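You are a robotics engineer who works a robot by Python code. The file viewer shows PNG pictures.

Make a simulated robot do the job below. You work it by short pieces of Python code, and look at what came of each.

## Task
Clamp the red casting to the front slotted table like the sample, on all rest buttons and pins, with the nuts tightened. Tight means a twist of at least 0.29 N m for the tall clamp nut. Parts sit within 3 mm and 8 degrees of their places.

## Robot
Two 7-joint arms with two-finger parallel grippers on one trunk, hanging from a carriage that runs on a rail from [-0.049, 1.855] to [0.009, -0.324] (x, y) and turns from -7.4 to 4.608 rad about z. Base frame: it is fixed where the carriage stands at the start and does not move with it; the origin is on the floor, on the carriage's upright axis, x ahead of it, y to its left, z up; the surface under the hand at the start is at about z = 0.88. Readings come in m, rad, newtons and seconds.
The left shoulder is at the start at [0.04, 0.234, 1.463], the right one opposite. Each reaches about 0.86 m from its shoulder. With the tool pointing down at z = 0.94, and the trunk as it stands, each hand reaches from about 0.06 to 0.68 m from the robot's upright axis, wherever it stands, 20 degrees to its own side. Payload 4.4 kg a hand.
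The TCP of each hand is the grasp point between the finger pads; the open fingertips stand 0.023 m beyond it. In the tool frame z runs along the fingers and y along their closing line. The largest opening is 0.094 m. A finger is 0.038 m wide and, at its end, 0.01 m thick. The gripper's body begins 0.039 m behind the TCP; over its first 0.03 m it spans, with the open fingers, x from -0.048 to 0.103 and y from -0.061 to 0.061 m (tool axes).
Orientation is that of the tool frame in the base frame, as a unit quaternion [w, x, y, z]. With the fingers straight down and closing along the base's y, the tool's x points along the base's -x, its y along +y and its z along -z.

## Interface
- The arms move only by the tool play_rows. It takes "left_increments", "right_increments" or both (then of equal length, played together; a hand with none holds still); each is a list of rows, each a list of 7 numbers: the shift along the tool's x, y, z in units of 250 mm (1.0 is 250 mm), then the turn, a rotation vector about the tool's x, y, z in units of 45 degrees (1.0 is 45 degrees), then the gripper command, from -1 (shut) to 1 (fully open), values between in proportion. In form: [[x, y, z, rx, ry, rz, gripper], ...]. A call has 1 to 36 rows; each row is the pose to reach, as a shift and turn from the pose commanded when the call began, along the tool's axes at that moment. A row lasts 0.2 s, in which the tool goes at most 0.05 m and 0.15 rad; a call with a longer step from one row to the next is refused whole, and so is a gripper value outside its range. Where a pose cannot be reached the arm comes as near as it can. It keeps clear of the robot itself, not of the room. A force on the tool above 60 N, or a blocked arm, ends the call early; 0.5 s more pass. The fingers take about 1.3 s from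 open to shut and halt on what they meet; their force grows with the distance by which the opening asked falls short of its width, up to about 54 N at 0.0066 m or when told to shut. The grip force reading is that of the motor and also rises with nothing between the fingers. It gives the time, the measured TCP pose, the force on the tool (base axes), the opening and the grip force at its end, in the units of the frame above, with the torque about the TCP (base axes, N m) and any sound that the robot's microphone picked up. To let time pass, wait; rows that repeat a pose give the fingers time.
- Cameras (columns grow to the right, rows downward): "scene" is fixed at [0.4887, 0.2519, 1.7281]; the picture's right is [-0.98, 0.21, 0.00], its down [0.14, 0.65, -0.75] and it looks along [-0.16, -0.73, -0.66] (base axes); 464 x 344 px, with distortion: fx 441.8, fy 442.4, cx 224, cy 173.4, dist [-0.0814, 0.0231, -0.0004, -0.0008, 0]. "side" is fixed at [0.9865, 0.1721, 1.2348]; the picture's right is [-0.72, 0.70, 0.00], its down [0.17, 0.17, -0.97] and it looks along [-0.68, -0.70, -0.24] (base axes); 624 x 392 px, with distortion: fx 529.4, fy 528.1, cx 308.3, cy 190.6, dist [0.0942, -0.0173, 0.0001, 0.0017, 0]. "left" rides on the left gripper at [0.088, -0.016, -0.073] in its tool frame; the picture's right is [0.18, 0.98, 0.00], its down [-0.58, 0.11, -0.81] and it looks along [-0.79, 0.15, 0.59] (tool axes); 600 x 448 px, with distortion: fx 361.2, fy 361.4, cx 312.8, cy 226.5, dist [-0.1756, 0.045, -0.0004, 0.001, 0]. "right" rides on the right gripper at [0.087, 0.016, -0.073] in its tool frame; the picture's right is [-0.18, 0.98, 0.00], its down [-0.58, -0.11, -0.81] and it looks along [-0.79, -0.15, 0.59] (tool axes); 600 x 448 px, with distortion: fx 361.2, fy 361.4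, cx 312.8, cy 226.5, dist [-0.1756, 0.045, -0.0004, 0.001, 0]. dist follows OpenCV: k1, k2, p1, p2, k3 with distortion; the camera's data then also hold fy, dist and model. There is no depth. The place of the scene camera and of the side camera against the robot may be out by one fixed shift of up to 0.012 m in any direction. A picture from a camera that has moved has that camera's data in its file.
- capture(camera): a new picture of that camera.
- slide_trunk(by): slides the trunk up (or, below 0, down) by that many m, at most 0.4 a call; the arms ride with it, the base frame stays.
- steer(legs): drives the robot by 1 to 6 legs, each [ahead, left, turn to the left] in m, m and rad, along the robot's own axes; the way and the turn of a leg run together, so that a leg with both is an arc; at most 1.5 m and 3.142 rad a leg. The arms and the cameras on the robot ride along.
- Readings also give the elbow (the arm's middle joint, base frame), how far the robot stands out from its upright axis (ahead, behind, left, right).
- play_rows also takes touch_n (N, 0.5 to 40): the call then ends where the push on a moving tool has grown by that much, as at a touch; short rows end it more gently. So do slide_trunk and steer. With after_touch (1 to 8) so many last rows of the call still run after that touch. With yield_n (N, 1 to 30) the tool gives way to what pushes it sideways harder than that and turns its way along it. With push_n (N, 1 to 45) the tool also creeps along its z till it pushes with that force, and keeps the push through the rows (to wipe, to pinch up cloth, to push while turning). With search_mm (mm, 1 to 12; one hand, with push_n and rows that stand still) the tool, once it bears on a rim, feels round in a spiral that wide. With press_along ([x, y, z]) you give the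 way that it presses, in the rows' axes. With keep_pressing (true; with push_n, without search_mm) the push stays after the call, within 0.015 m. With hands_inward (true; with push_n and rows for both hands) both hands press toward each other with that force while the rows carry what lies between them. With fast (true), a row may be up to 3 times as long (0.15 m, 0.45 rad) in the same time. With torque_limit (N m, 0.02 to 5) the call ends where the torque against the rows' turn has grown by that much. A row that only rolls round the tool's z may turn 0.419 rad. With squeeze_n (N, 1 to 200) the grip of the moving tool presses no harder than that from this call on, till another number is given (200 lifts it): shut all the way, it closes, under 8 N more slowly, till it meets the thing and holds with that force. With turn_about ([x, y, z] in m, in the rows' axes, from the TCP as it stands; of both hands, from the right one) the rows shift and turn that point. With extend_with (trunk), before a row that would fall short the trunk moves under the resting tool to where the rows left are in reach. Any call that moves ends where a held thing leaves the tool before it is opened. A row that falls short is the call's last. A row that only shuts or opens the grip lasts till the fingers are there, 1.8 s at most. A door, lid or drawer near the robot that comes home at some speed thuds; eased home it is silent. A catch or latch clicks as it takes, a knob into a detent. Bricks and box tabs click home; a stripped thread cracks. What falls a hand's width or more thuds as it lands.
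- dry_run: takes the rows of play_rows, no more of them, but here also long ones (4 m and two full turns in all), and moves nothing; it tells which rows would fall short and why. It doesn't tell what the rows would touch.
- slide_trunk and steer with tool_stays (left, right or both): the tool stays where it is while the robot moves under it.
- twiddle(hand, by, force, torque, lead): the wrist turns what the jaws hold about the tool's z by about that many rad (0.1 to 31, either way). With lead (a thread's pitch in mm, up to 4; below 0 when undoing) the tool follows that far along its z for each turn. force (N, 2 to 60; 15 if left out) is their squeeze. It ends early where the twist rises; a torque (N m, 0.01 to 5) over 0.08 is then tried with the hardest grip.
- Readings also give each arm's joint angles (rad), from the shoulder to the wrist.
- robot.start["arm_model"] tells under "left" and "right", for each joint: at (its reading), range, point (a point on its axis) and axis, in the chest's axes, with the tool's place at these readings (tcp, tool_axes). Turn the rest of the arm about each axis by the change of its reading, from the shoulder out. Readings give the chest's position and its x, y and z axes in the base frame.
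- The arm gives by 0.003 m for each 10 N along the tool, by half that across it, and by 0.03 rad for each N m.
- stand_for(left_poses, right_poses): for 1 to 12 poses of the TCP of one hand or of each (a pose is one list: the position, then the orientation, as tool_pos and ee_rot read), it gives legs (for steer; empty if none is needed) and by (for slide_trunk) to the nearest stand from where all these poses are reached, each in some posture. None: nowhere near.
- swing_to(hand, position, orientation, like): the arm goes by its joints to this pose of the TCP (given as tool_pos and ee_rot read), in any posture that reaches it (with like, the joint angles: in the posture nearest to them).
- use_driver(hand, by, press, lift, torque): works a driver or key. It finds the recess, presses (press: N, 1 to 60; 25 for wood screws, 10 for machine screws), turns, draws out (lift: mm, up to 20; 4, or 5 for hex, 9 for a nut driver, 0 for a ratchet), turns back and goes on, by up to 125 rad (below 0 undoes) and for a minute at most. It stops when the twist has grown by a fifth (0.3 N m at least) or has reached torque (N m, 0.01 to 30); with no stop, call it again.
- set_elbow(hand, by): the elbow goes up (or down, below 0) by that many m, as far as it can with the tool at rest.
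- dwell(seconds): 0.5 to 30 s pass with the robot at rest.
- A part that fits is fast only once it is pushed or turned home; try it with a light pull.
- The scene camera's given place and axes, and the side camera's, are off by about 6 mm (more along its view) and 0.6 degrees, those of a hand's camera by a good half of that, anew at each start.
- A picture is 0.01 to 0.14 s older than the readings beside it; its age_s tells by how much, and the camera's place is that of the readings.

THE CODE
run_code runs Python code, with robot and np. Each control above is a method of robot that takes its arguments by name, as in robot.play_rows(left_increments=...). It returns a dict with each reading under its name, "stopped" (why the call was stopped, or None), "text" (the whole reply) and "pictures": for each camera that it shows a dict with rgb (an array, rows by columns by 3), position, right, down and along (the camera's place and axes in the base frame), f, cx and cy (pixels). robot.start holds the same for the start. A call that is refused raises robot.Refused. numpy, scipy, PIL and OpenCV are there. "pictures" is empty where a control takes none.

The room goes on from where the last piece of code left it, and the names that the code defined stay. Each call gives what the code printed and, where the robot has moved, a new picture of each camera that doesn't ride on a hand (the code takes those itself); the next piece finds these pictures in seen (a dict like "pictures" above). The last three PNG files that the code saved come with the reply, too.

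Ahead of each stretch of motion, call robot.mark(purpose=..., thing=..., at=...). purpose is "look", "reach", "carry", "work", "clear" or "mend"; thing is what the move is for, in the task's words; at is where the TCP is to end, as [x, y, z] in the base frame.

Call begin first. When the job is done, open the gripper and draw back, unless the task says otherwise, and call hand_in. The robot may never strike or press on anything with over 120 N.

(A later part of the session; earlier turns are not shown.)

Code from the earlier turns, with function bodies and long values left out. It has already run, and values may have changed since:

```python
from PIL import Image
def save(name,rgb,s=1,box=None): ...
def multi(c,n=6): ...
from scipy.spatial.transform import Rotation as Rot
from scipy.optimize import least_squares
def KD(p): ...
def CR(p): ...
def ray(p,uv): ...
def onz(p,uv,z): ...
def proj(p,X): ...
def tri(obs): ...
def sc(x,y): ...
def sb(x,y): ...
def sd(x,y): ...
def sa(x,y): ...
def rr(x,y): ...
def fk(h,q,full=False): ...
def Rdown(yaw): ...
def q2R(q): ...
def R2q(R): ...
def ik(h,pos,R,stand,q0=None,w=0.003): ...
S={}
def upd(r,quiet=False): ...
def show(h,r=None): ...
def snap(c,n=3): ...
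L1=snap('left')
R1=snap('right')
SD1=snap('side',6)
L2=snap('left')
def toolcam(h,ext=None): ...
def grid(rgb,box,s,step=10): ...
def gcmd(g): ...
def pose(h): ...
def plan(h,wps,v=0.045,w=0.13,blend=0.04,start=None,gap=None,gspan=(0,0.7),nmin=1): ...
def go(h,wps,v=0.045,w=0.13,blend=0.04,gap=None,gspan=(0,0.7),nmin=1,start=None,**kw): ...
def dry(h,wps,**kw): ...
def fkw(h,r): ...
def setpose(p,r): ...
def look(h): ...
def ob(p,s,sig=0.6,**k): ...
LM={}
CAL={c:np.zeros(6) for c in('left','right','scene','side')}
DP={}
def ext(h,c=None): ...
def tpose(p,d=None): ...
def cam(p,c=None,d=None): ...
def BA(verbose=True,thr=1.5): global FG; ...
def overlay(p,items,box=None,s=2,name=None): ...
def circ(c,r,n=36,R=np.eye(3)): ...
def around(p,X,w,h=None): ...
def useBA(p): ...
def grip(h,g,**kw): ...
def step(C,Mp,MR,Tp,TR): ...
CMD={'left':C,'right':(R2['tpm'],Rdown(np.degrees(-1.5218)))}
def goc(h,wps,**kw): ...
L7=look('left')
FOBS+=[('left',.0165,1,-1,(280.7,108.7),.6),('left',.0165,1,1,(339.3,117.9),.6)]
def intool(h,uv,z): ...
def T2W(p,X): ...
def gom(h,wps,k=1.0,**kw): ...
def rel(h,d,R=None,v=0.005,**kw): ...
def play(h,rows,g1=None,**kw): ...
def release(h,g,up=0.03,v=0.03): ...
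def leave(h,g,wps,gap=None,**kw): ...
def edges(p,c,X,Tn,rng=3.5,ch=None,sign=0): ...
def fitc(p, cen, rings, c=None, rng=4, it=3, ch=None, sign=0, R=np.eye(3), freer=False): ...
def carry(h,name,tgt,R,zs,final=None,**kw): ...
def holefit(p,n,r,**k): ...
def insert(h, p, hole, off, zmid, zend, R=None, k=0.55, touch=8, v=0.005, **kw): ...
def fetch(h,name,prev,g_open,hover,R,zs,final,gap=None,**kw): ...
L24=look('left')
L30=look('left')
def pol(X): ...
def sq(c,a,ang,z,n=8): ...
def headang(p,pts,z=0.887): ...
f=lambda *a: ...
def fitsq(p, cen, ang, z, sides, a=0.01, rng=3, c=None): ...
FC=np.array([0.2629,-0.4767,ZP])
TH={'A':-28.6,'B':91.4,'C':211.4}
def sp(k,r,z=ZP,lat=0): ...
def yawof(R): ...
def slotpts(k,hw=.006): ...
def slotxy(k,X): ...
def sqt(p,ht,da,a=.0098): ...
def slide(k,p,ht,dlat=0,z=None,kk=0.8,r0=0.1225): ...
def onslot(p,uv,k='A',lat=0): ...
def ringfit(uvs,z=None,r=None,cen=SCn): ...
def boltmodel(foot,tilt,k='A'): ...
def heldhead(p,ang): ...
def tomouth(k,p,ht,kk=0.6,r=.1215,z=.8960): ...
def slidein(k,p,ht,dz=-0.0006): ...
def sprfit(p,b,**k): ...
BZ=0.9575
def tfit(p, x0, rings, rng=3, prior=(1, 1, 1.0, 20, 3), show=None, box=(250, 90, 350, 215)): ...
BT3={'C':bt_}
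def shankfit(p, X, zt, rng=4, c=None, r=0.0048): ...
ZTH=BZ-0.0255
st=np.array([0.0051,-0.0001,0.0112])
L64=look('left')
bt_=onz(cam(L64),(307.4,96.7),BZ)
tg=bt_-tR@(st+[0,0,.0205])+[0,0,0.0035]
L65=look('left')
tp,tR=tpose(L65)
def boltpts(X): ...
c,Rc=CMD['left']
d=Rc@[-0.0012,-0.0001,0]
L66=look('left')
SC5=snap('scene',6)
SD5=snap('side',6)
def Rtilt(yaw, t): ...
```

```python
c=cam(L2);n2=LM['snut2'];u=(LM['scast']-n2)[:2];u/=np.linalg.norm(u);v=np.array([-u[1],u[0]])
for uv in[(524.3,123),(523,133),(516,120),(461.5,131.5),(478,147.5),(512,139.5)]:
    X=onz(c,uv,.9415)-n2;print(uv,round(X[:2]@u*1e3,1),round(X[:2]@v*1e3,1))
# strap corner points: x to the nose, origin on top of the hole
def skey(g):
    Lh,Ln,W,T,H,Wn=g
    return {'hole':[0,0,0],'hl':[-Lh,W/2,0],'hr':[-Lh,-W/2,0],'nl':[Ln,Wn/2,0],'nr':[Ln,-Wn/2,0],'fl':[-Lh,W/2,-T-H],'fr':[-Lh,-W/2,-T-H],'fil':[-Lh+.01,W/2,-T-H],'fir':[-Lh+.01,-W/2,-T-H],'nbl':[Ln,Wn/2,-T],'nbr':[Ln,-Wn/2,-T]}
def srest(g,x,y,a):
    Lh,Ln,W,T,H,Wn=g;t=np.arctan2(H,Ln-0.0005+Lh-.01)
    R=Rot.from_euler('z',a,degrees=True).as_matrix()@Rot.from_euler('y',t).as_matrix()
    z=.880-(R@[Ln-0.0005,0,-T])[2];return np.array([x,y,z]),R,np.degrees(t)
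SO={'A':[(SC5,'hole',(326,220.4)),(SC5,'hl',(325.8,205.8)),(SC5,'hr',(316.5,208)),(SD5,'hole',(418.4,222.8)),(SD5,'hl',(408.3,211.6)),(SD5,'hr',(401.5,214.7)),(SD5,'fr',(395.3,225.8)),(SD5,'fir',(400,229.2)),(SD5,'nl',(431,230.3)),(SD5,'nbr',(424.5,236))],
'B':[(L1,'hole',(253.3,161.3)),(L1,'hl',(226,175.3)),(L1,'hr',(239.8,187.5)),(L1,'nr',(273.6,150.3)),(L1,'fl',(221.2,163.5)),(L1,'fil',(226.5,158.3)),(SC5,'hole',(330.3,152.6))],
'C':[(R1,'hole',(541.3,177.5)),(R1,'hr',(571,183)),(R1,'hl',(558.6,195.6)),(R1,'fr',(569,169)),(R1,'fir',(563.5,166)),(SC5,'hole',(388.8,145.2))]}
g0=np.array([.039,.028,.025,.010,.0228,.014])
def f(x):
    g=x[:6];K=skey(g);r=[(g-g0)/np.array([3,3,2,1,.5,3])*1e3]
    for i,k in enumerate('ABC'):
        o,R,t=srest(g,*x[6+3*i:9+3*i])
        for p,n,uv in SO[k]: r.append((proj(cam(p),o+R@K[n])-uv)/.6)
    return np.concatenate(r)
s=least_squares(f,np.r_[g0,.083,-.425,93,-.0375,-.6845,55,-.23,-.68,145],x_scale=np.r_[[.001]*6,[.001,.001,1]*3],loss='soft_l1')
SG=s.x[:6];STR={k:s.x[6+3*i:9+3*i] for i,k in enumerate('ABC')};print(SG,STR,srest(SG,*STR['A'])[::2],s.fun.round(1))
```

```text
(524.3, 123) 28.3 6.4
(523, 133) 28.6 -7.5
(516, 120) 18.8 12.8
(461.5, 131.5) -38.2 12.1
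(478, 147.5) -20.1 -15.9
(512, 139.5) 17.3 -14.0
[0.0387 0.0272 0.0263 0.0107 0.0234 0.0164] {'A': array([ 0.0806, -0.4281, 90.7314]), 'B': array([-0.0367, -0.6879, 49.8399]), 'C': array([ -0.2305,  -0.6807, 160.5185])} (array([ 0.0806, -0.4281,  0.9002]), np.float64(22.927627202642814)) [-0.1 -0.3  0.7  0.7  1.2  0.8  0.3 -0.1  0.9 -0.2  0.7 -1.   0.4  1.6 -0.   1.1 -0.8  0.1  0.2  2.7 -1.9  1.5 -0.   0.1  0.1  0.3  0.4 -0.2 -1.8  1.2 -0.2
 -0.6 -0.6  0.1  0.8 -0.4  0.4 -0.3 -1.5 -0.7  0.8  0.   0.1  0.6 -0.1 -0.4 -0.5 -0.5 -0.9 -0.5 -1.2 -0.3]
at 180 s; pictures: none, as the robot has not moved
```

```python
def T_(k,z,r=.076): return tuple(sp(k,r,z))
TT={'sA':((.081,-.436,.911),Rdown(-89)),'sB':((-.042,-.694,.911),Rdown(-130)),'sC':((-.223,-.683,.911),Rdown(-20)),
'pA':(T_('A',.95),Rtilt(-28.6,22.5)),'pAh':(T_('A',1.01),Rtilt(-28.6,22.5)),'pC':(T_('C',.95),Rtilt(-148.6,22.5)),'pB':(T_('B',.95),Rtilt(91.4,22.5)),'pBh':(T_('B',1.01),Rtilt(91.4,22.5)),
'w1':((.06,-.708,.904),Rdown(-90)),'w2':((.0345,-.339,.904),Rdown(-60)),'n1':((-.0155,-.4276,.905),Rdown(-60)),'nA':(T_('A',1.0,.068),Rdown(-60)),'nB':(T_('B',1.0,.068),Rdown(-60)),'nC':(T_('C',.97,.068),Rdown(-60))}
def ikb(h,p,R,stand,q0):
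    best=None
    for d in(-2,0,2):
        q=np.array(q0,float);q[6]=d;r=ik(h,p,R,stand,q0=q,w=0.0005)
        if best is None or r[1]<best[1]-1e-4: best=r
    return best
for h,q0,stands in(('right',[0.3,1.0,-0.8,1.8,.8,-1.3,0],[(0.006,-.2,-1.0,1.456),(0.006,-.2,-1.15,1.42),(0.005,-.17,-1.0,1.40),(0.007,-.25,-.9,1.456),(0.006,-.2,-.75,1.456)]),('left',[.7,1,-1.8,2,.5,-1.1,0],[(0.006,-.2,-1.7,1.456),(0.006,-.2,-1.9,1.42)])):
    for stand in stands:
        s=''
        for k,(p,R) in TT.items():
            q,e=ikb(h,p,R,stand,q0);s+=f' {k}:{e*1000:.0f}/{q[3]:.1f}/{q[5]:.1f}/{q[6]:.1f}'
        print(h,stand,s)
```

```text
right (0.006, -0.2, -1.0, 1.456)  sA:0/1.9/-1.5/1.8 sB:0/1.6/-1.3/1.9 sC:0/1.7/-0.9/-0.1 pA:0/0.7/-1.7/0.4 pAh:0/0.9/-1.9/0.5 pC:0/1.7/-0.6/-3.0 pB:0/1.5/-1.7/-1.1 pBh:0/1.7/-1.9/-1.1 w1:0/1.4/0.5/-1.3 w2:0/2.0/-1.5/1.4 n1:0/2.0/-1.4/1.3 nA:0/1.3/-1.6/1.2 nB:0/1.6/-1.7/1.4 nC:0/1.7/-1.6/1.2
right (0.006, -0.2, -1.15, 1.42)  sA:0/1.9/-1.6/1.7 sB:0/1.6/-1.4/1.9 sC:0/1.8/-1.2/-0.2 pA:11/0.7/-1.6/0.5 pAh:0/0.8/-1.8/0.5 pC:0/1.7/-0.5/-3.0 pB:0/1.5/-1.8/-1.2 pBh:0/1.7/-2.0/-1.2 w1:0/1.4/-1.5/1.2 w2:0/2.0/-1.7/1.3 n1:0/2.1/-1.6/1.2 nA:0/1.3/-1.7/1.1 nB:0/1.6/-1.8/1.4 nC:0/1.7/-1.7/1.2
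right (0.005, -0.17, -1.0, 1.4)  sA:0/2.0/-1.6/1.8 sB:0/1.7/-1.4/1.9 sC:0/1.8/-1.0/-0.1 pA:0/0.8/-1.8/0.4 pAh:0/1.0/-2.0/0.5 pC:0/1.8/-0.5/-3.0 pB:0/1.6/-1.9/-1.2 pBh:0/1.8/-2.0/-1.0 w1:0/1.5/0.6/-1.5 w2:0/2.1/-1.7/1.4 n1:0/2.2/-1.5/1.3 nA:0/1.4/-1.7/1.2 nB:0/1.7/-1.8/1.4 nC:0/1.8/-1.7/1.2
right (0.007, -0.25, -0.9, 1.456)  sA:0/1.9/-1.5/2.0 sB:0/1.8/-1.2/2.2 sC:0/1.9/-0.8/0.3 pA:0/0.9/-1.7/0.6 pAh:0/1.1/-1.9/0.7 pC:0/1.8/-0.8/-3.0 pB:0/1.5/-1.8/-1.0 pBh:0/1.7/-2.0/-0.9 w1:0/1.6/-1.3/1.4 w2:0/2.0/-1.6/1.6 n1:0/2.1/-1.4/1.5 nA:0/1.5/-1.7/1.3 nB:0/1.7/-1.8/1.6 nC:0/1.8/-1.7/1.4
right (0.006, -0.2, -0.75, 1.456)  sA:0/2.0/-1.5/2.0 sB:0/1.8/-1.1/2.2 sC:0/1.8/-0.5/0.4 pA:0/1.1/-1.8/0.6 pAh:0/1.2/-1.9/0.7 pC:0/1.9/-0.8/-3.0 pB:0/1.6/-1.8/-1.0 pBh:0/1.8/-2.0/-0.9 w1:0/1.6/-1.2/1.4 w2:0/2.0/-1.5/1.7 n1:0/2.1/-1.4/1.6 nA:0/1.5/-1.6/1.4 nB:0/1.8/-1.7/1.6 nC:0/1.8/-1.6/1.4
left (0.006, -0.2, -1.7, 1.456)  sA:0/2.0/-1.3/1.8 sB:0/1.1/-1.2/0.5 sC:25/0.5/-1.1/2.3 pA:0/1.8/0.4/-1.4 pAh:0/2.0/0.6/-1.4 pC:0/1.9/-1.5/0.4 pB:0/2.2/-1.3/-1.2 pBh:0/2.4/-1.3/-1.2 w1:0/1.2/0.6/-1.9 w2:0/2.0/-1.4/2.5 n1:0/1.8/-1.4/2.4 nA:0/2.2/1.0/-1.3 nB:0/2.4/-1.2/2.2 nC:0/2.1/-1.2/2.0
left (0.006, -0.2, -1.9, 1.42)  sA:0/2.1/-1.3/2.0 sB:0/1.4/-1.2/0.7 sC:0/0.8/-1.3/2.5 pA:0/2.0/0.5/-1.3 pAh:0/2.2/0.6/-1.3 pC:0/2.1/-1.5/0.6 pB:0/2.4/-1.4/-0.9 pBh:29/2.5/-1.5/-0.8 w1:0/1.5/0.6/-1.5 w2:0/2.1/-1.2/-3.0 n1:0/2.0/-1.4/2.6 nA:0/2.3/-0.9/2.0 nB:16/2.5/-1.0/2.6 nC:0/2.3/-1.1/2.2
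at 180 s; pictures: none, as the robot has not moved
```

```python
robot.mark(purpose='clear',thing='spring',at=[0.48,-0.56,1.09])
grip('left',0.028);c=CMD['left'][0]
goc('left',[((c[0],c[1],1.04),None),((0.48,-0.56,1.09),None)],blend=0.05,gap=0.094,gspan=(.4,1))
SC6=snap('scene',6);SD6=snap('side',6)
hd0=S['robot x, y, heading'][2];tv=np.array([-0.0266,0.9996])*0.10
robot.mark(purpose='reach',thing='clamp strap',at=[-0.225,-0.683,0.915])
r=upd(robot.steer(legs=[[float(tv@[np.cos(hd0),np.sin(hd0)]),float(tv@[-np.sin(hd0),np.cos(hd0)]),0],[0,0,0.44]]));print(r['text'])
R3=look('right');save('a.png',R3['rgb'],2)
overlay(SD6,[],(270,195,420,280),8,'b.png');
```

```text
t=181.0 stop=None left pos=[0.3278, -0.5124, 0.9397] yaw=-28.5 z=[ 0.  0. -1.] F=[-0.1, 0.0, -0.7] T=[0.0, -0.03, 0.0] gap=0.028 gf=0.0 q=[0.656, 1.124, -1.796, 2.103, 0.545, -0.998, 2.382] chest=[0.0082, -0.3069, 1.4561]
    err [ 0.001  -0.0012 -0.0004] [-0.     0.     0.002]
t=183.0 stop=None left pos=[0.4821, -0.5607, 1.0891] yaw=-28.6 z=[ 0.  0. -1.] F=[0.3, 0.2, -0.2] T=[-0.04, 0.04, -0.04] gap=0.0937 gf=0.1 q=[0.871, 1.595, -1.583, 2.162, 1.136, -0.986, 1.723] chest=[0.0082, -0.3068, 1.4561]
    err [ 0.0021 -0.0007 -0.0009] [-0.  0. -0.]
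time: 185.5
left_tool_pos: [0.541, -0.2384, 1.0885]
left_ee_rot: [0.0, 0.029, 1.0, 0.0]
left_contact_force: [0.0, -0.3, 0.2]
left_wrist_torque: [0.0, -0.03, -0.01]
left_finger_gap: 0.0937
left_grip_force: 0.1
left_joint angles: [0.871, 1.595, -1.585, 2.162, 1.133, -0.986, 1.726]
left_elbow: [0.5721, 0.0249, 1.4419]
right_tool_pos: [-0.2969, -0.7805, 1.152]
right_ee_rot: [0.0, 0.514, 0.858, 0.0]
right_contact_force: [0.9, 0.3, -0.5]
right_wrist_torque: [0.02, 0.0, 0.02]
right_finger_gap: 0.0937
right_grip_force: 0.1
right_joint angles: [-0.319, 1.501, -0.037, 1.888, 1.389, -1.255, 0.335]
right_elbow: [-0.5024, -0.5456, 1.421]
trunk travel left (down, up): [-0.593, 0.177]
robot x, y, heading: [0.0052, -0.2097, -1.084]
stands out: [0.411, 0.094, 0.679, 0.674]
chest position: [0.0051, -0.2097, 1.4554]
chest axes: [[0.4694, -0.883, 0.0], [0.883, 0.4694, -0.0001], [0.0001, 0.0001, 1.0]]
pic 87 [-0.2974 -0.7801  1.1516]
at 186 s; pictures: scene, side, a.png, b.png
```

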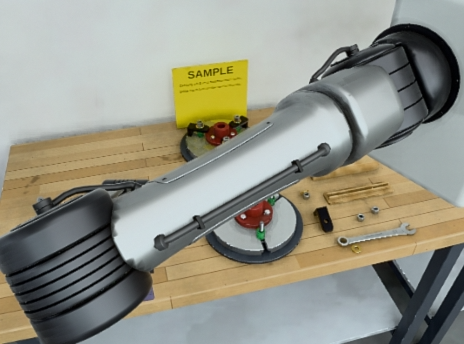

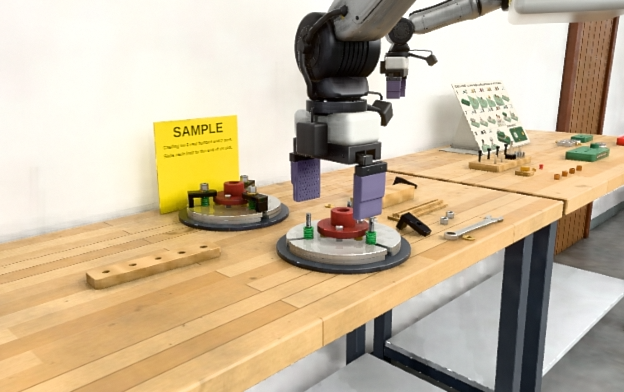

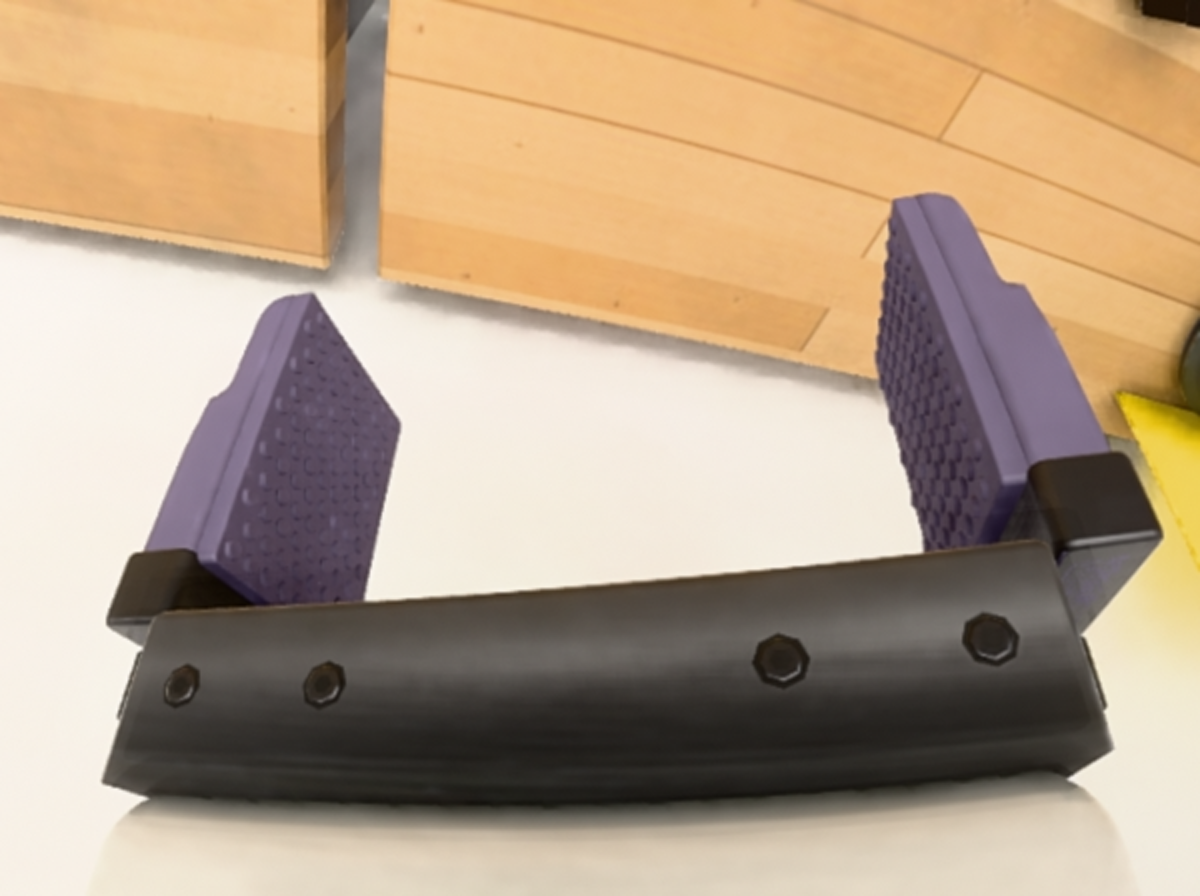

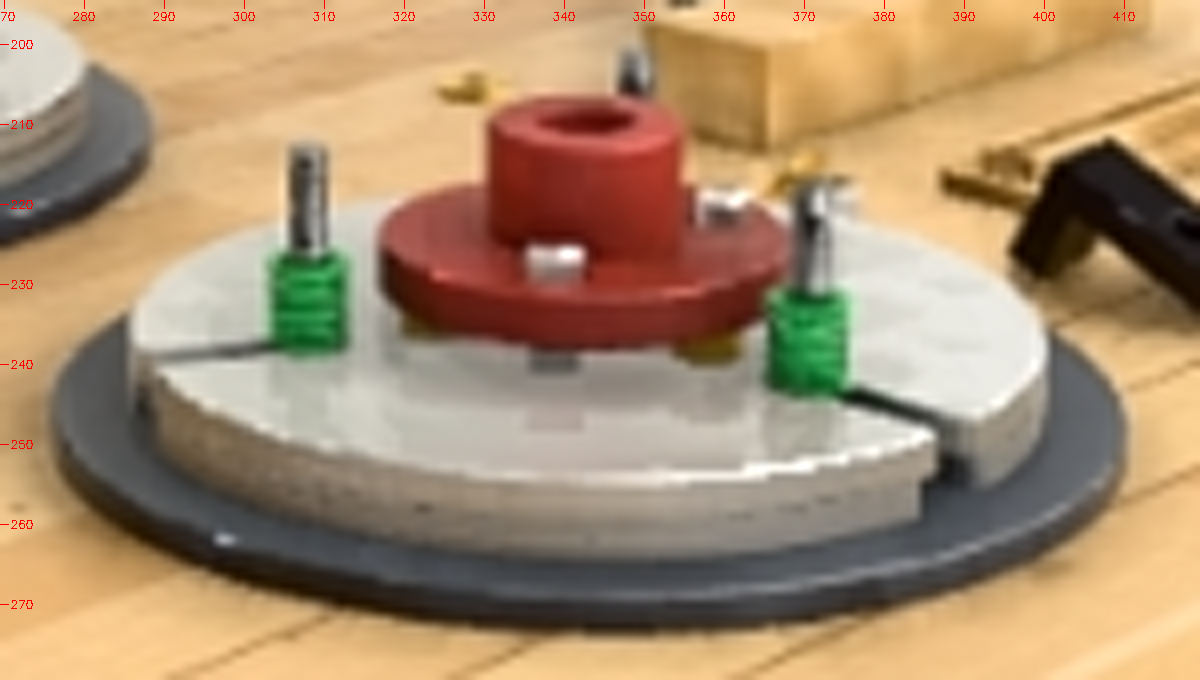

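```python
SG=np.array([.0385,.028,.0265,.0105,.023,.015])
CMD['right']=(R3['tpm'],Rdown(-90+np.degrees(-1.0822)+90));print(yawof(R3['tRm']),yawof(CMD['right'][1]))
CMD['left']=(np.array(S['left_tool_pos']),Rdown(-3.4))
NS=np.diag([1.,-1,-1]);HSd=np.diag([-1.,1,-1])
def sgrip(k,side,back=0.0,gx=-0.010):
    o,Rs,t=srest(SG,*STR[k]);return o+Rs@[gx,0,0.0103+back],Rs@side
def swire(o,R,g=None,n=12):
    Lh,Ln,W,T,H,Wn=SG if g is None else g
    top=[(-Lh,W/2),(Ln-.01,W/2),(Ln,Wn/2),(Ln,-Wn/2),(Ln-.01,-W/2),(-Lh,-W/2),(-Lh,W/2)];X=[]
    for z in(0,-T):
        for a,b in zip(top[:-1],top[1:]):
            m=max(2,int(np.hypot(a[0]-b[0],a[1]-b[1])/.003));X+=[(a[0]+(b[0]-a[0])*t,a[1]+(b[1]-a[1])*t,z) for t in np.linspace(0,1,m,endpoint=False)]
    for x in(-Lh,-Lh+.01):
        for y in(-W/2,W/2): X+=[(x,y,-T-H*t) for t in np.linspace(0,1,6)]
    return np.vstack([X,circ([0,0,0],.007,24)])@R.T+o
g,Rt=sgrip('C',NS,back=0.04);gf,_=sgrip('C',NS)
robot.mark(purpose='reach',thing='clamp strap',at=[float(v) for v in gf])
rows,g1=plan('right',[(g+Rt@[0,0,-0.05],Rt),(g,Rt)],start=CMD['right'],gap=0.048,blend=0.04)
lrows,_=plan('left',[(CMD['left'][0]+[0,0,0.075],None)],start=CMD['left'],nmin=len(rows));print(len(rows),len(lrows))
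play('right',rows,g1,left_increments=lrows);CMD['left']=(CMD['left'][0]+[0,0,0.075],CMD['left'][1])
R4=look('right');o,Rs,t=srest(SG,*STR['C'])
overlay(R4,[swire(o,Rs)],(190,0,430,230),5,'a.png');
```

```text
-61.874107503657704 -62.005492589057695
10 10
t=188.0 stop=None right pos=[-0.2409, -0.6749, 0.9503] yaw=-19.5 z=[ 0.36  -0.129 -0.924] F=[0.0, 0.6, -0.5] T=[-0.01, 0.0, 0.01] gap=0.0486 gf=0.1 q=[-0.461, 1.037, -0.202, 1.815, 1.066, -0.737, -0.522] chest=[0.0057, -0.2103, 1.4584]
    err [-0.0011  0.0025 -0.0002] [-0.003 -0.002 -0.   ]
pic 88 [-0.2412 -0.6756  0.9501]
at 188 s; pictures: scene, side, a.png
```

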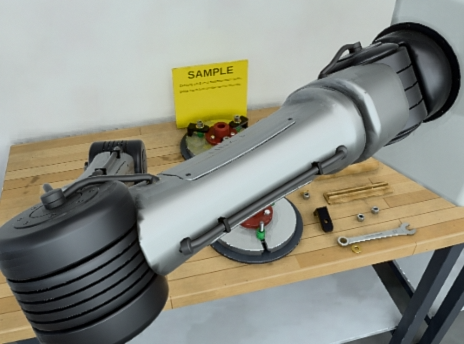

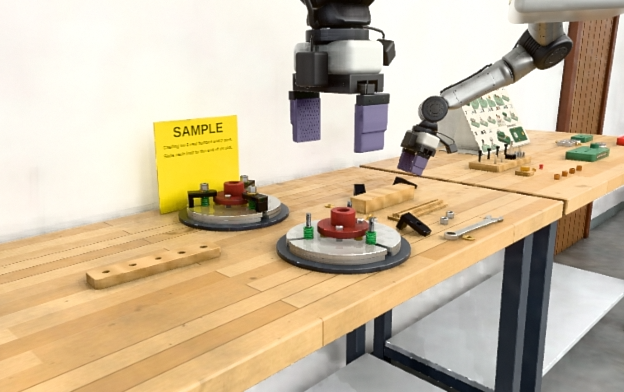

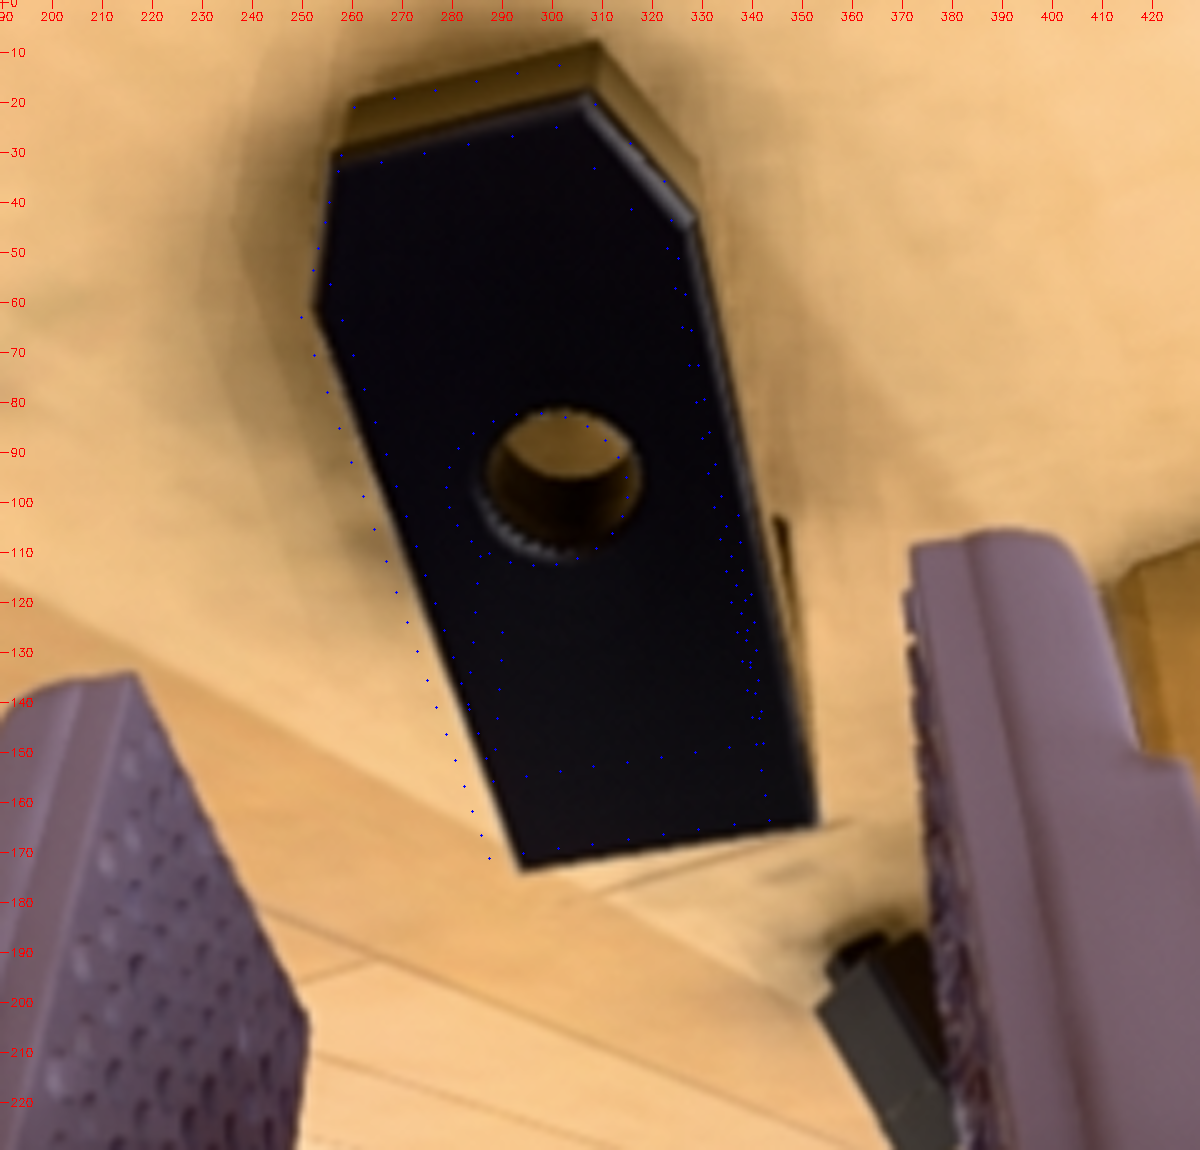

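```python
FOBS+=[('right',.0486,1,-1,(216.5,133.8),.5),('right',.0486,-1,-1,(251.5,204),.7),('right',.0486,1,1,(371.5,108.8),.5)]
BA(False);print(CAL['right'])
def skey(g):
    Lh,Ln,W,T,H,Wn=g;e=-.0008
    return {'hole':[0,0,0],'hl':[-Lh,W/2,e],'hr':[-Lh,-W/2,e],'nl':[Ln,Wn/2,e],'nr':[Ln,-Wn/2,e],'fl':[-Lh,W/2,-T-H],'fr':[-Lh,-W/2,-T-H],'fil':[-Lh+.01,W/2,-T-H],'fir':[-Lh+.01,-W/2,-T-H],'nbl':[Ln,Wn/2,-T+.0005],'nbr':[Ln,-Wn/2,-T+.0005],'tl':[Ln-.0095,W/2,e],'tr':[Ln-.0095,-W/2,e]}
SO['C']+=[(R4,n,uv) for n,uv in dict(hole=(301.3,97),hr=(353.5,164.8),hl=(293.7,174),nr=(307.3,17.7),nl=(256.3,30),nbr=(309.8,8),nbl=(259.5,20),tr=(329,42.5),tl=(252,61),fir=(344,102.5)).items()]
def sfit():
    global SG,STR
    def f(x):
        g=x[:6];K=skey(g);r=[(g-g0)/np.array([3,3,2,1,.5,3])*1e3]
        for i,k in enumerate('ABC'):
            o,R,t=srest(g,*x[6+3*i:9+3*i])
            for p,n,uv in SO[k]: r.append((proj(cam(p),o+R@K[n])-uv)/(.5 if p['id']>85 and p['cam']=='right' else 1.5))
        return np.concatenate(r)
    s=least_squares(f,np.r_[SG,STR['A'],STR['B'],STR['C']],x_scale=np.r_[[.001]*6,[.001,.001,1]*3],loss='soft_l1')
    SG=s.x[:6];STR={k:s.x[6+3*i:9+3*i] for i,k in enumerate('ABC')};print(SG,STR,srest(SG,*STR['A'])[2]);return s.fun
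print(sfit()[-20:].round(1))
o,Rs,t=srest(SG,*STR['C'])
overlay(R4,[swire(o,Rs)],(230,0,380,190),5,'a.png');
```

```text
FG [0.0009 0.0186 0.0228] chi 110.0 211
[-0.0006  0.0038  0.0038 -0.0017 -0.0075  0.0023]
[0.0397 0.0284 0.0275 0.0108 0.0255 0.018 ] {'A': array([ 0.0816, -0.427 , 89.1669]), 'B': array([-0.0362, -0.6867, 50.4014]), 'C': array([ -0.2312,  -0.678 , 162.2835])} 23.840042345928488
[ 1.4 -0.2 -2.7  0.4 -0.5 -0.8  2.5  1.9 -0.2  1.  -1.1  0.3  0.3 -1.  -1.3 -0.1 -0.3 -4.8  2.7 -0.8]
at 188 s; pictures: a.png
```

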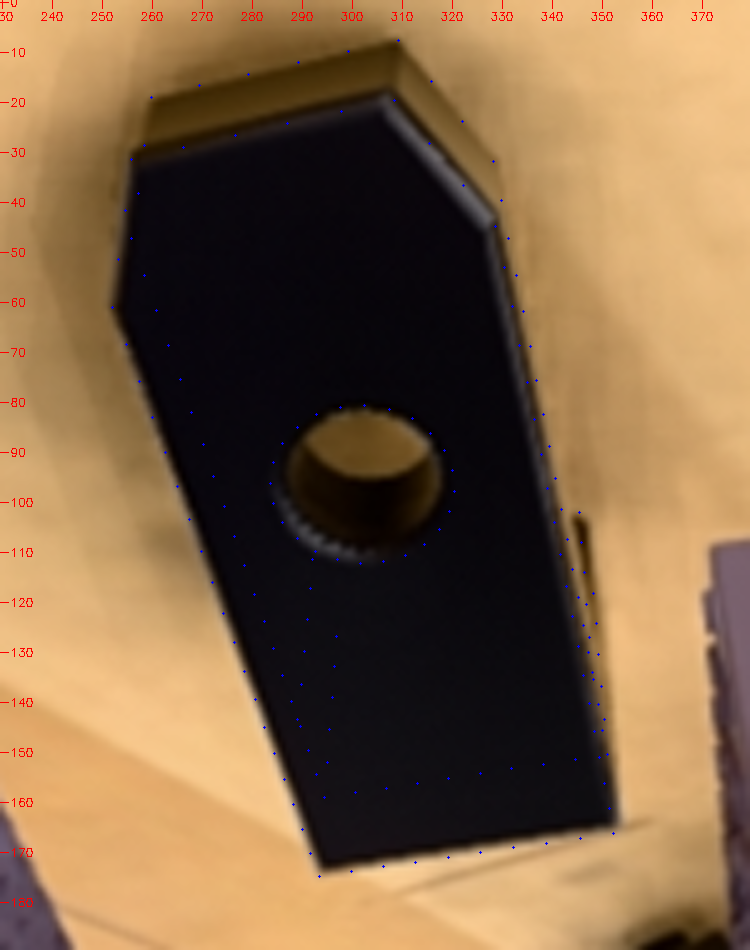

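```python
SG[4]=0.024
g,Rt=sgrip('C',NS);g=g+Rt@[0,0,-0.0005];useBA(R4) if R4['id'] in DP else None
gom('right',[(g,Rt)],k=0.6,v=0.018,gap=0.038)
R5=look('right');o,Rs,t=srest(SG,*STR['C']);print(R5['tRm'].T@(o-R5['tpm']))
overlay(R5,[swire(o,Rs)],(210,40,400,260),5,'a.png');
```

```text
t=189.9 stop=None right pos=[-0.2253, -0.681, 0.9148] yaw=-17.7 z=[ 0.364 -0.114 -0.925] F=[0.2, 0.8, 0.6] T=[-0.03, 0.01, 0.0] gap=0.0379 gf=0.0 q=[-0.34, 0.951, -0.297, 1.7, 1.058, -0.745, -0.614] chest=[0.0057, -0.2102, 1.4584]
    err [ 0.0003 -0.0003  0.    ] [0.003 0.003 0.   ]
pic 89 [-0.2256 -0.6809  0.9145]
[0.011  0.001  0.0103]
at 190 s; pictures: scene, side, a.png
```

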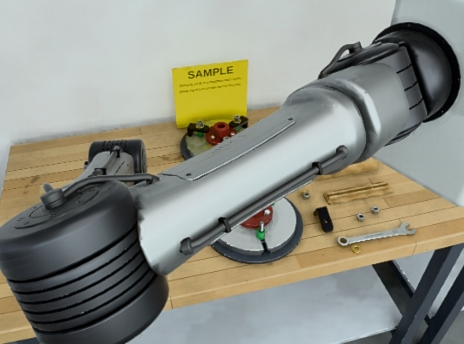

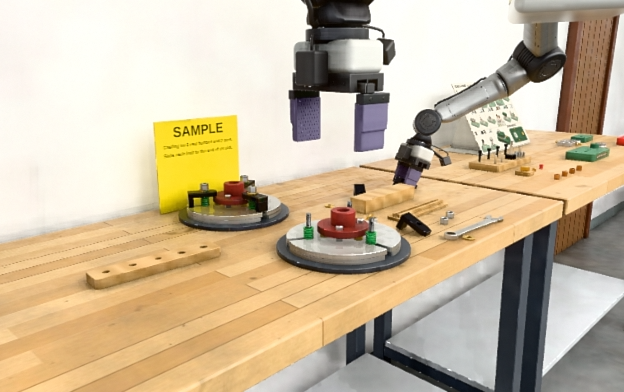

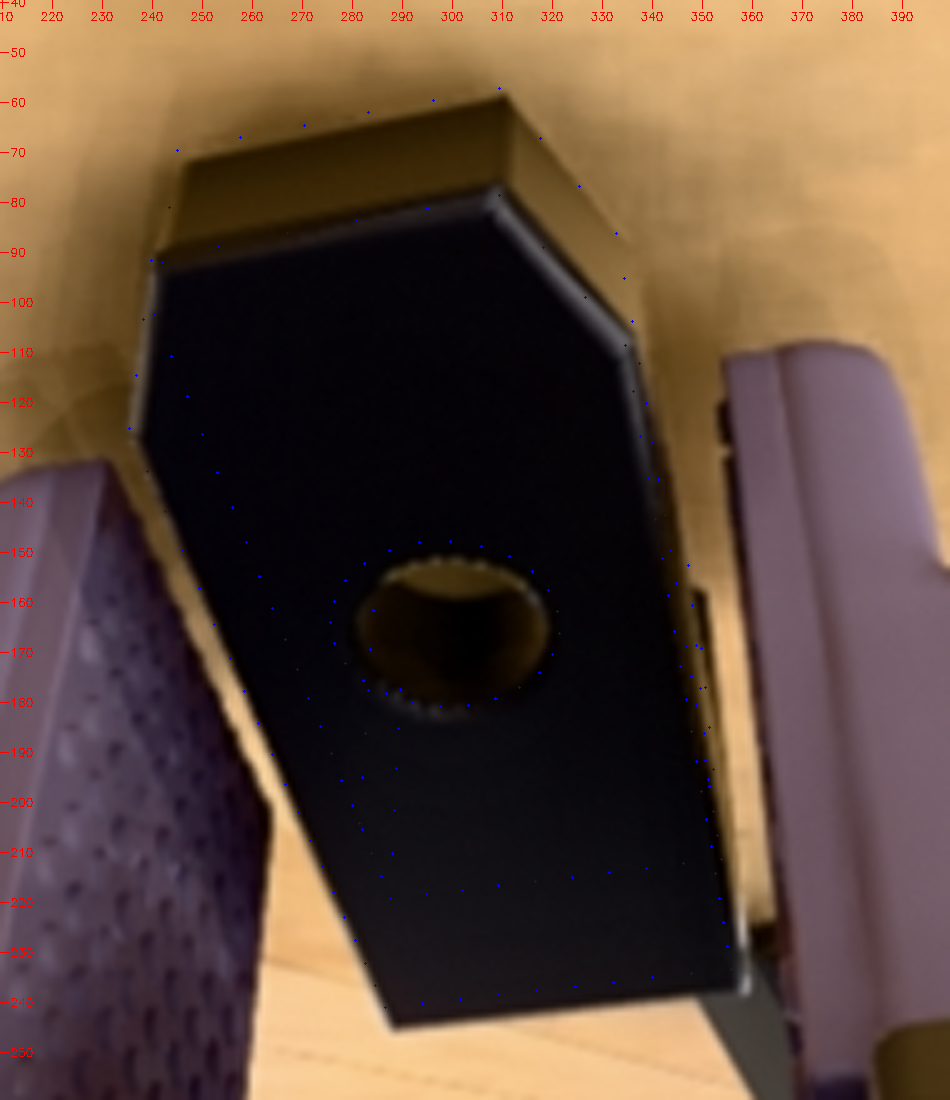

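```python
grip('right',0.0,squeeze_n=200)
R6=look('right')
K5=dict(hole=(299,167.3),hr=(360,238.5),hl=(288,245.8),nr=(309.3,76),nl=(241,90.3),nbr=(311.3,58.3),nbl=(247.3,72),tr=(337,106.5),tl=(235.8,126.5),fir=(348.7,157))
def skey2(g):
    Lh,Ln,W,T,H,Wn,Lt,Th=g;e=-.001
    return {'hole':[0,0,0],'hl':[-Lh,W/2,e/2],'hr':[-Lh,-W/2,e/2],'nl':[Ln,Wn/2,e],'nr':[Ln,-Wn/2,e],'fir':[-Lh+Th,-W/2,-T-H],'fil':[-Lh+Th,W/2,-T-H],'nbl':[Ln,Wn/2,-T+.001],'nbr':[Ln,-Wn/2,-T+.001],'tl':[Ln-Lt,W/2,e],'tr':[Ln-Lt,-W/2,e]}
obs=[(p,n,uv) for p,n,uv in SO['C'] if p is R4]+[(R5,n,uv) for n,uv in K5.items()]
gp=np.array([.0395,.028,.027,.0108,.023,.018,.009,.011])
def f(x):
    g=x[:8]/1e3;K=skey2(g);R=Rot.from_euler('ZY',x[11:13],degrees=True).as_matrix();o=x[8:11]/1e3
    r=[(g-gp)*1e3/np.array([3,3,2,1,1,3,3,2]),x[13:16]/.5]
    for p,n,uv in obs: r.append((proj(cam(p),o+R@K[n]+(x[13:16]/1e3 if p is R5 else 0))-uv)/.5)
    r.append([((o+R@[g[1]-.0005,0,-g[3]])[2]-.880)/.0005,((o+R@[-g[0]+g[7],0,-g[3]-g[4]])[2]-.880)/.0005])
    return np.concatenate(r)
s=least_squares(f,np.r_[gp*1e3,o*1e3,162.3,23,0,0,0],loss='soft_l1');print(s.x.round(2),s.fun.round(1))
overlay(R6,[],(210,40,400,260),5,'a.png');
```

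```text
t=190.7 stop=None right pos=[-0.2251, -0.6811, 0.9148] yaw=-17.7 z=[ 0.364 -0.114 -0.925] F=[0.5, 0.1, 0.1] T=[-0.01, 0.01, -0.04] gap=0.0277 gf=54.3 q=[-0.34, 0.951, -0.297, 1.7, 1.058, -0.745, -0.614] chest=[0.0057, -0.2103, 1.4584]
    err [ 0.0005 -0.0004  0.    ] [0.003 0.003 0.   ]
pic 90 [-0.2255 -0.681   0.9145]
[  38.49   27.65   27.69   11.63   23.16   17.76   10.01   10.58 -232.72 -677.26  901.98  163.13   25.64   -0.5     0.68    0.62] [-0.3 -0.1  0.3  0.8  0.2 -0.1  0.3 -0.2 -1.   1.4  1.2  1.  -1.7  0.4  0.7 -0.6  0.6  0.6  0.1 -0.8  0.2 -2.2 -0.1  0.7 -0.5 -0.5  1.3 -0.4 -1.7  6.1  0.2
  1.6  0.3 -0.9 -1.2 -0.8  0.2  1.4  0.8  0.1 -0.8 -1.2  1.2 -1.4 -0.3 -0.8  2.1  0.7 -2.5  4.5 -1.4 -0.5  5.4]
at 191 s; pictures: scene, side, a.png
```

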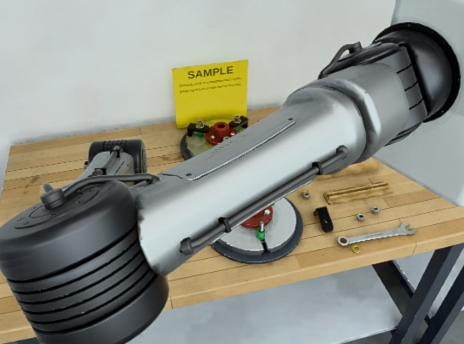

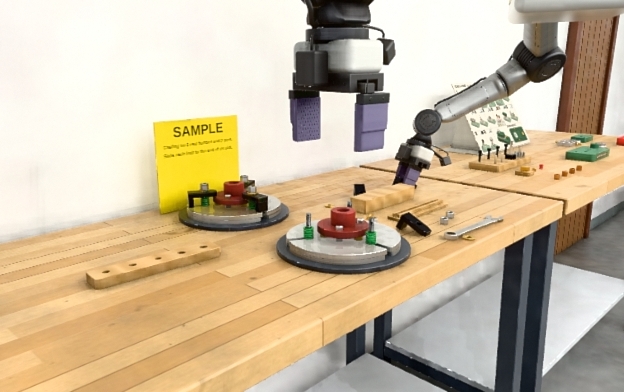

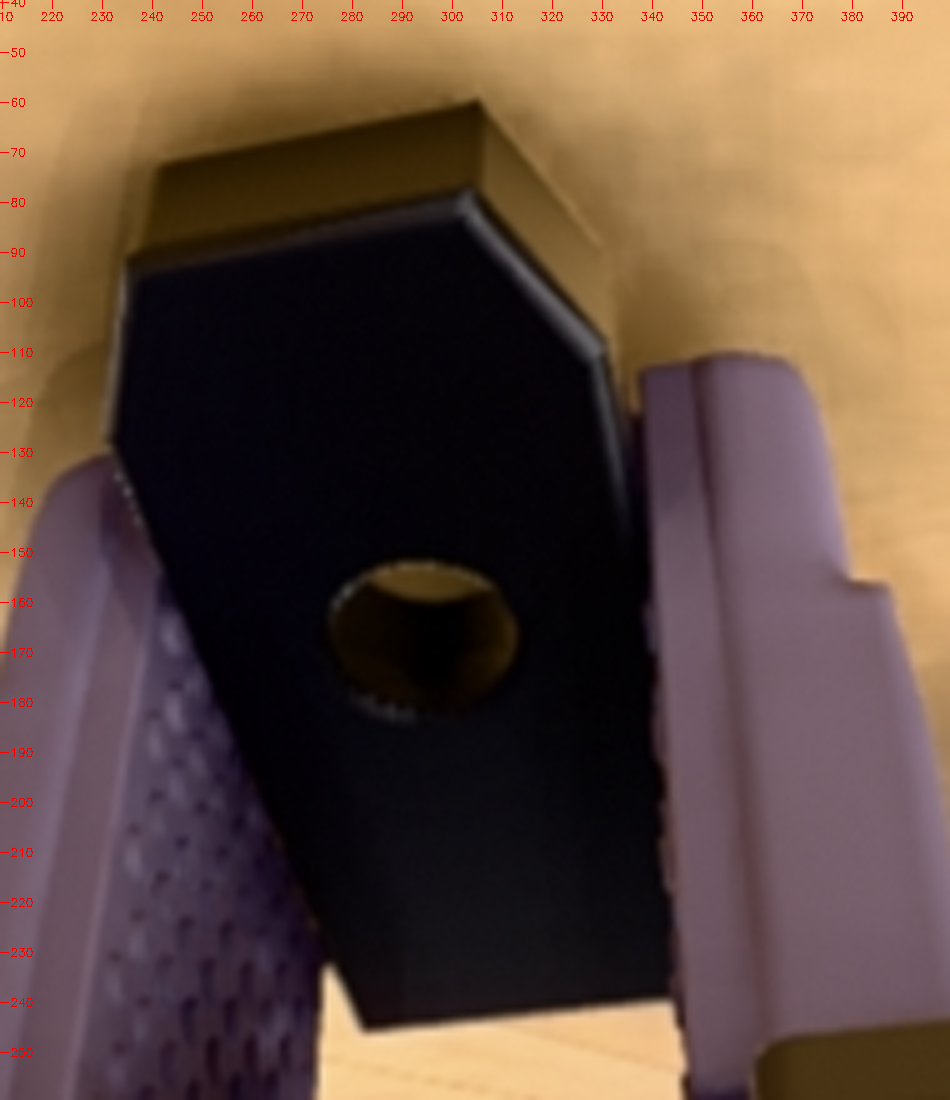

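```python
obs=[o_ for o_ in obs if o_[1]!='fir']
def f(x):
    g=x[:8]/1e3;K=skey2(g);R=Rot.from_euler('ZY',x[11:13],degrees=True).as_matrix();o=x[8:11]/1e3
    r=[(g-gp)*1e3/np.array([3,3,2,1,1,3,3,2]),x[13:16]/.5]
    for p,n,uv in obs: r.append((proj(cam(p),o+R@K[n]+(x[13:16]/1e3 if p is R5 else 0))-uv)/.5)
    r.append([((o+R@[g[1]-.0005,0,-g[3]])[2]-.880)/.0005])
    return np.concatenate(r)
s=least_squares(f,s.x,loss='soft_l1');print(s.x.round(2));G8=s.x[:8]/1e3
def held_strap(p,K6,side,x0=(11,0,10,0,0),tsd=1.5):
    K=skey2(G8);c=toolcam('right',ext('right'))
    def RR(x): return Rot.from_euler('zy',x[3:5],degrees=True).as_matrix()@side
    f=lambda x:np.r_[np.concatenate([(proj(c,x[:3]/1e3+RR(x)@K[n])-uv)/.5 for n,uv in K6.items()]),(x[2]-x0[2])/.6,(x[4]-x0[4])/tsd]
    r=least_squares(f,np.array(x0,float),loss='soft_l1');print('held',r.x.round(2),r.fun.round(1));return r.x[:3]/1e3,RR(r.x)
o=s.x[8:11]/1e3+s.x[13:16]/1e3;Rs=Rot.from_euler('ZY',s.x[11:13],degrees=True).as_matrix();tp,tR=tpose(R5)
ot=tR.T@(o-tp);e=Rot.from_matrix(tR.T@Rs@NS).as_euler('zyx',degrees=True);print(ot,e)
K6=dict(hole=(293.3,167.8),hl=(282.3,245.8),nr=(303.5,77),nl=(235,91),nbr=(305.7,59.3),nbl=(241.5,72.5),tr=(331.3,107.5),tl=(230.8,127.3))
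so,sR=held_strap(R6,K6,NS,(ot[0]*1e3,0,ot[2]*1e3,0,e[1]))
q=dict(L24);q['rgb']=(255*(L24['rgb']/255)**0.55).astype(np.uint8);overlay(q,[],(25,130,105,180),12,'a.png')
q=dict(R4);q['rgb']=(255*(R4['rgb']/255)**0.55).astype(np.uint8);overlay(q,[],(340,175,400,235),12,'b.png')
q=dict(L30);q['rgb']=(255*(L30['rgb']/255)**0.55).astype(np.uint8);overlay(L7,[],(0,0,40,110),6,'c.png');
```

```text
[  37.44   27.24   27.58   12.01   23.     17.73    9.89   11.   -233.74 -676.66  902.8   163.53   26.6    -0.14    0.43    0.1 ]
[0.013  0.002  0.0071] [-1.1453 -4.1877 -0.4673]
held [13.2   0.34  7.11 -0.64 -3.76] [ 2.2  0.2  0.4  0.2  1.   0.3  0.4 -0.3 -1.3  0.  -0.4 -0.2 -1.   1.3 -0.5 -2.4 -0.   0.3]
at 191 s; pictures: a.png, b.png, c.png
```

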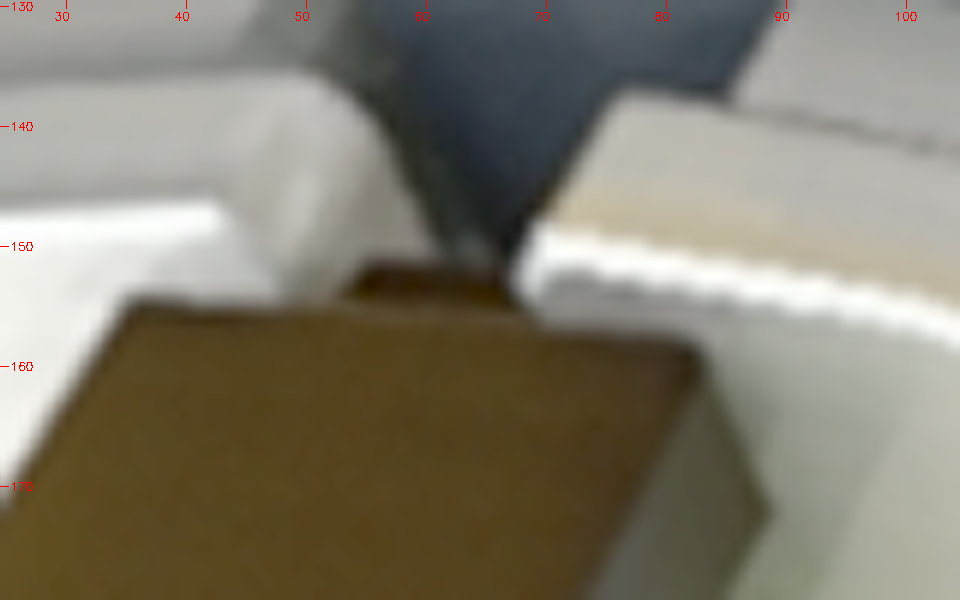

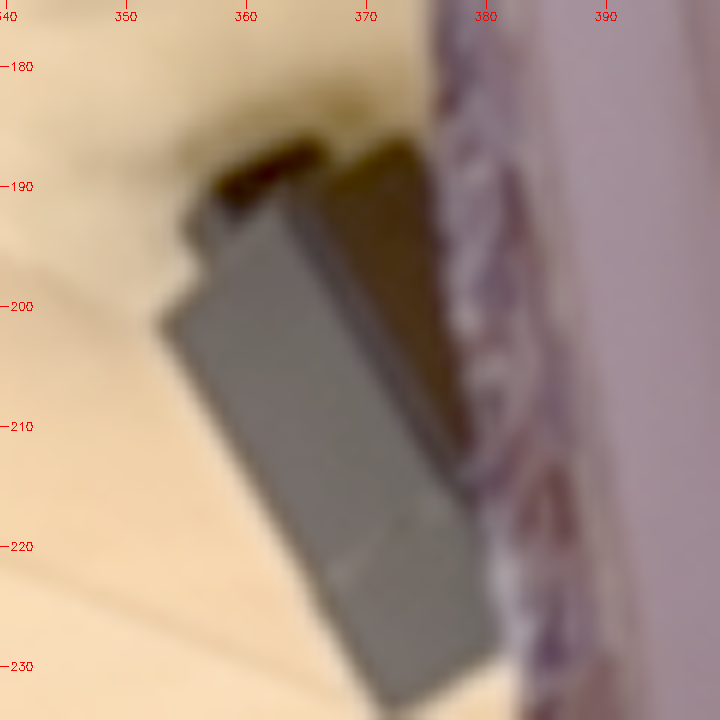

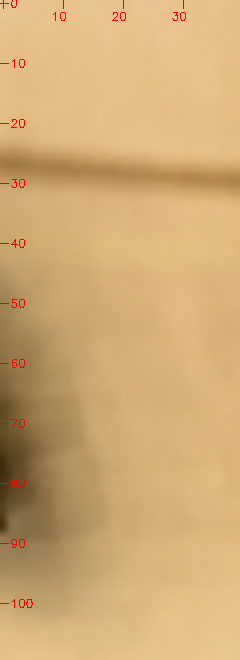

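```python
ST=0.9435
def strap_pose(k,z,so,sR,X=None):
    Rs=Rot.from_euler('z',TH[k]+180,degrees=True).as_matrix();R=Rs@sR.T
    o=np.array(BT3[k] if X is None else X,float).copy();o[2]=z;return o-R@so,R
BT3['A']=sp('A',.0685,BZ)
tg,Rt=strap_pose('A',1.028,so,sR);fin,_=strap_pose('A',ST,so,sR);print(tg,fin,Rt[:,2])
c,Rc=CMD['right'];W=[(c+[-0.003,0.001,0.05],None),((c[0]+0.08,c[1]+0.03,1.035),Rt),(tg,Rt)]
robot.mark(purpose='carry',thing='clamp strap',at=[float(v) for v in fin])
goc('right',W,blend=0.05)
R7=look('right')
def fixpts():
    return [circ([FC[0],FC[1],.9596],.0215,48),circ([FC[0],FC[1],.9305],.0495,72),circ(FC,.11,120)]+[circ(BT3[k],.004,16) for k in 'ABC']+[slotpts(k) for k in 'ABC']+[circ([LM[n][0],LM[n][1],.9368],.005,16) for n in('h_b','h_d')]
overlay(R7,fixpts(),(140,0,480,260),4,'a.png');
SD7=snap('side',4);overlay(SD7,[swire(T2W(R7,so),tpose(R7)[1]@sR,G8[:6])],(270,140,350,250),9,'b.png');
```

```text
[ 0.3348 -0.5164  1.0342] [ 0.3348 -0.5164  0.9497] [-0.0572  0.032  -0.9979]
t=195.0 stop=None right pos=[0.3348, -0.5158, 1.034] yaw=-29.1 z=[-0.056  0.029 -0.998] F=[1.1, 0.2, -1.3] T=[-0.03, 0.0, 0.02] gap=0.0277 gf=53.8 q=[0.693, -0.188, -1.138, 1.218, 0.583, -1.74, 0.567] chest=[0.0063, -0.2095, 1.4561]
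    err [ 0.      0.0006 -0.0002] [-0.003 -0.001  0.003]
pic 91 [ 0.3347 -0.516   1.0341]
at 195 s; pictures: scene, side, a.png, b.png
```

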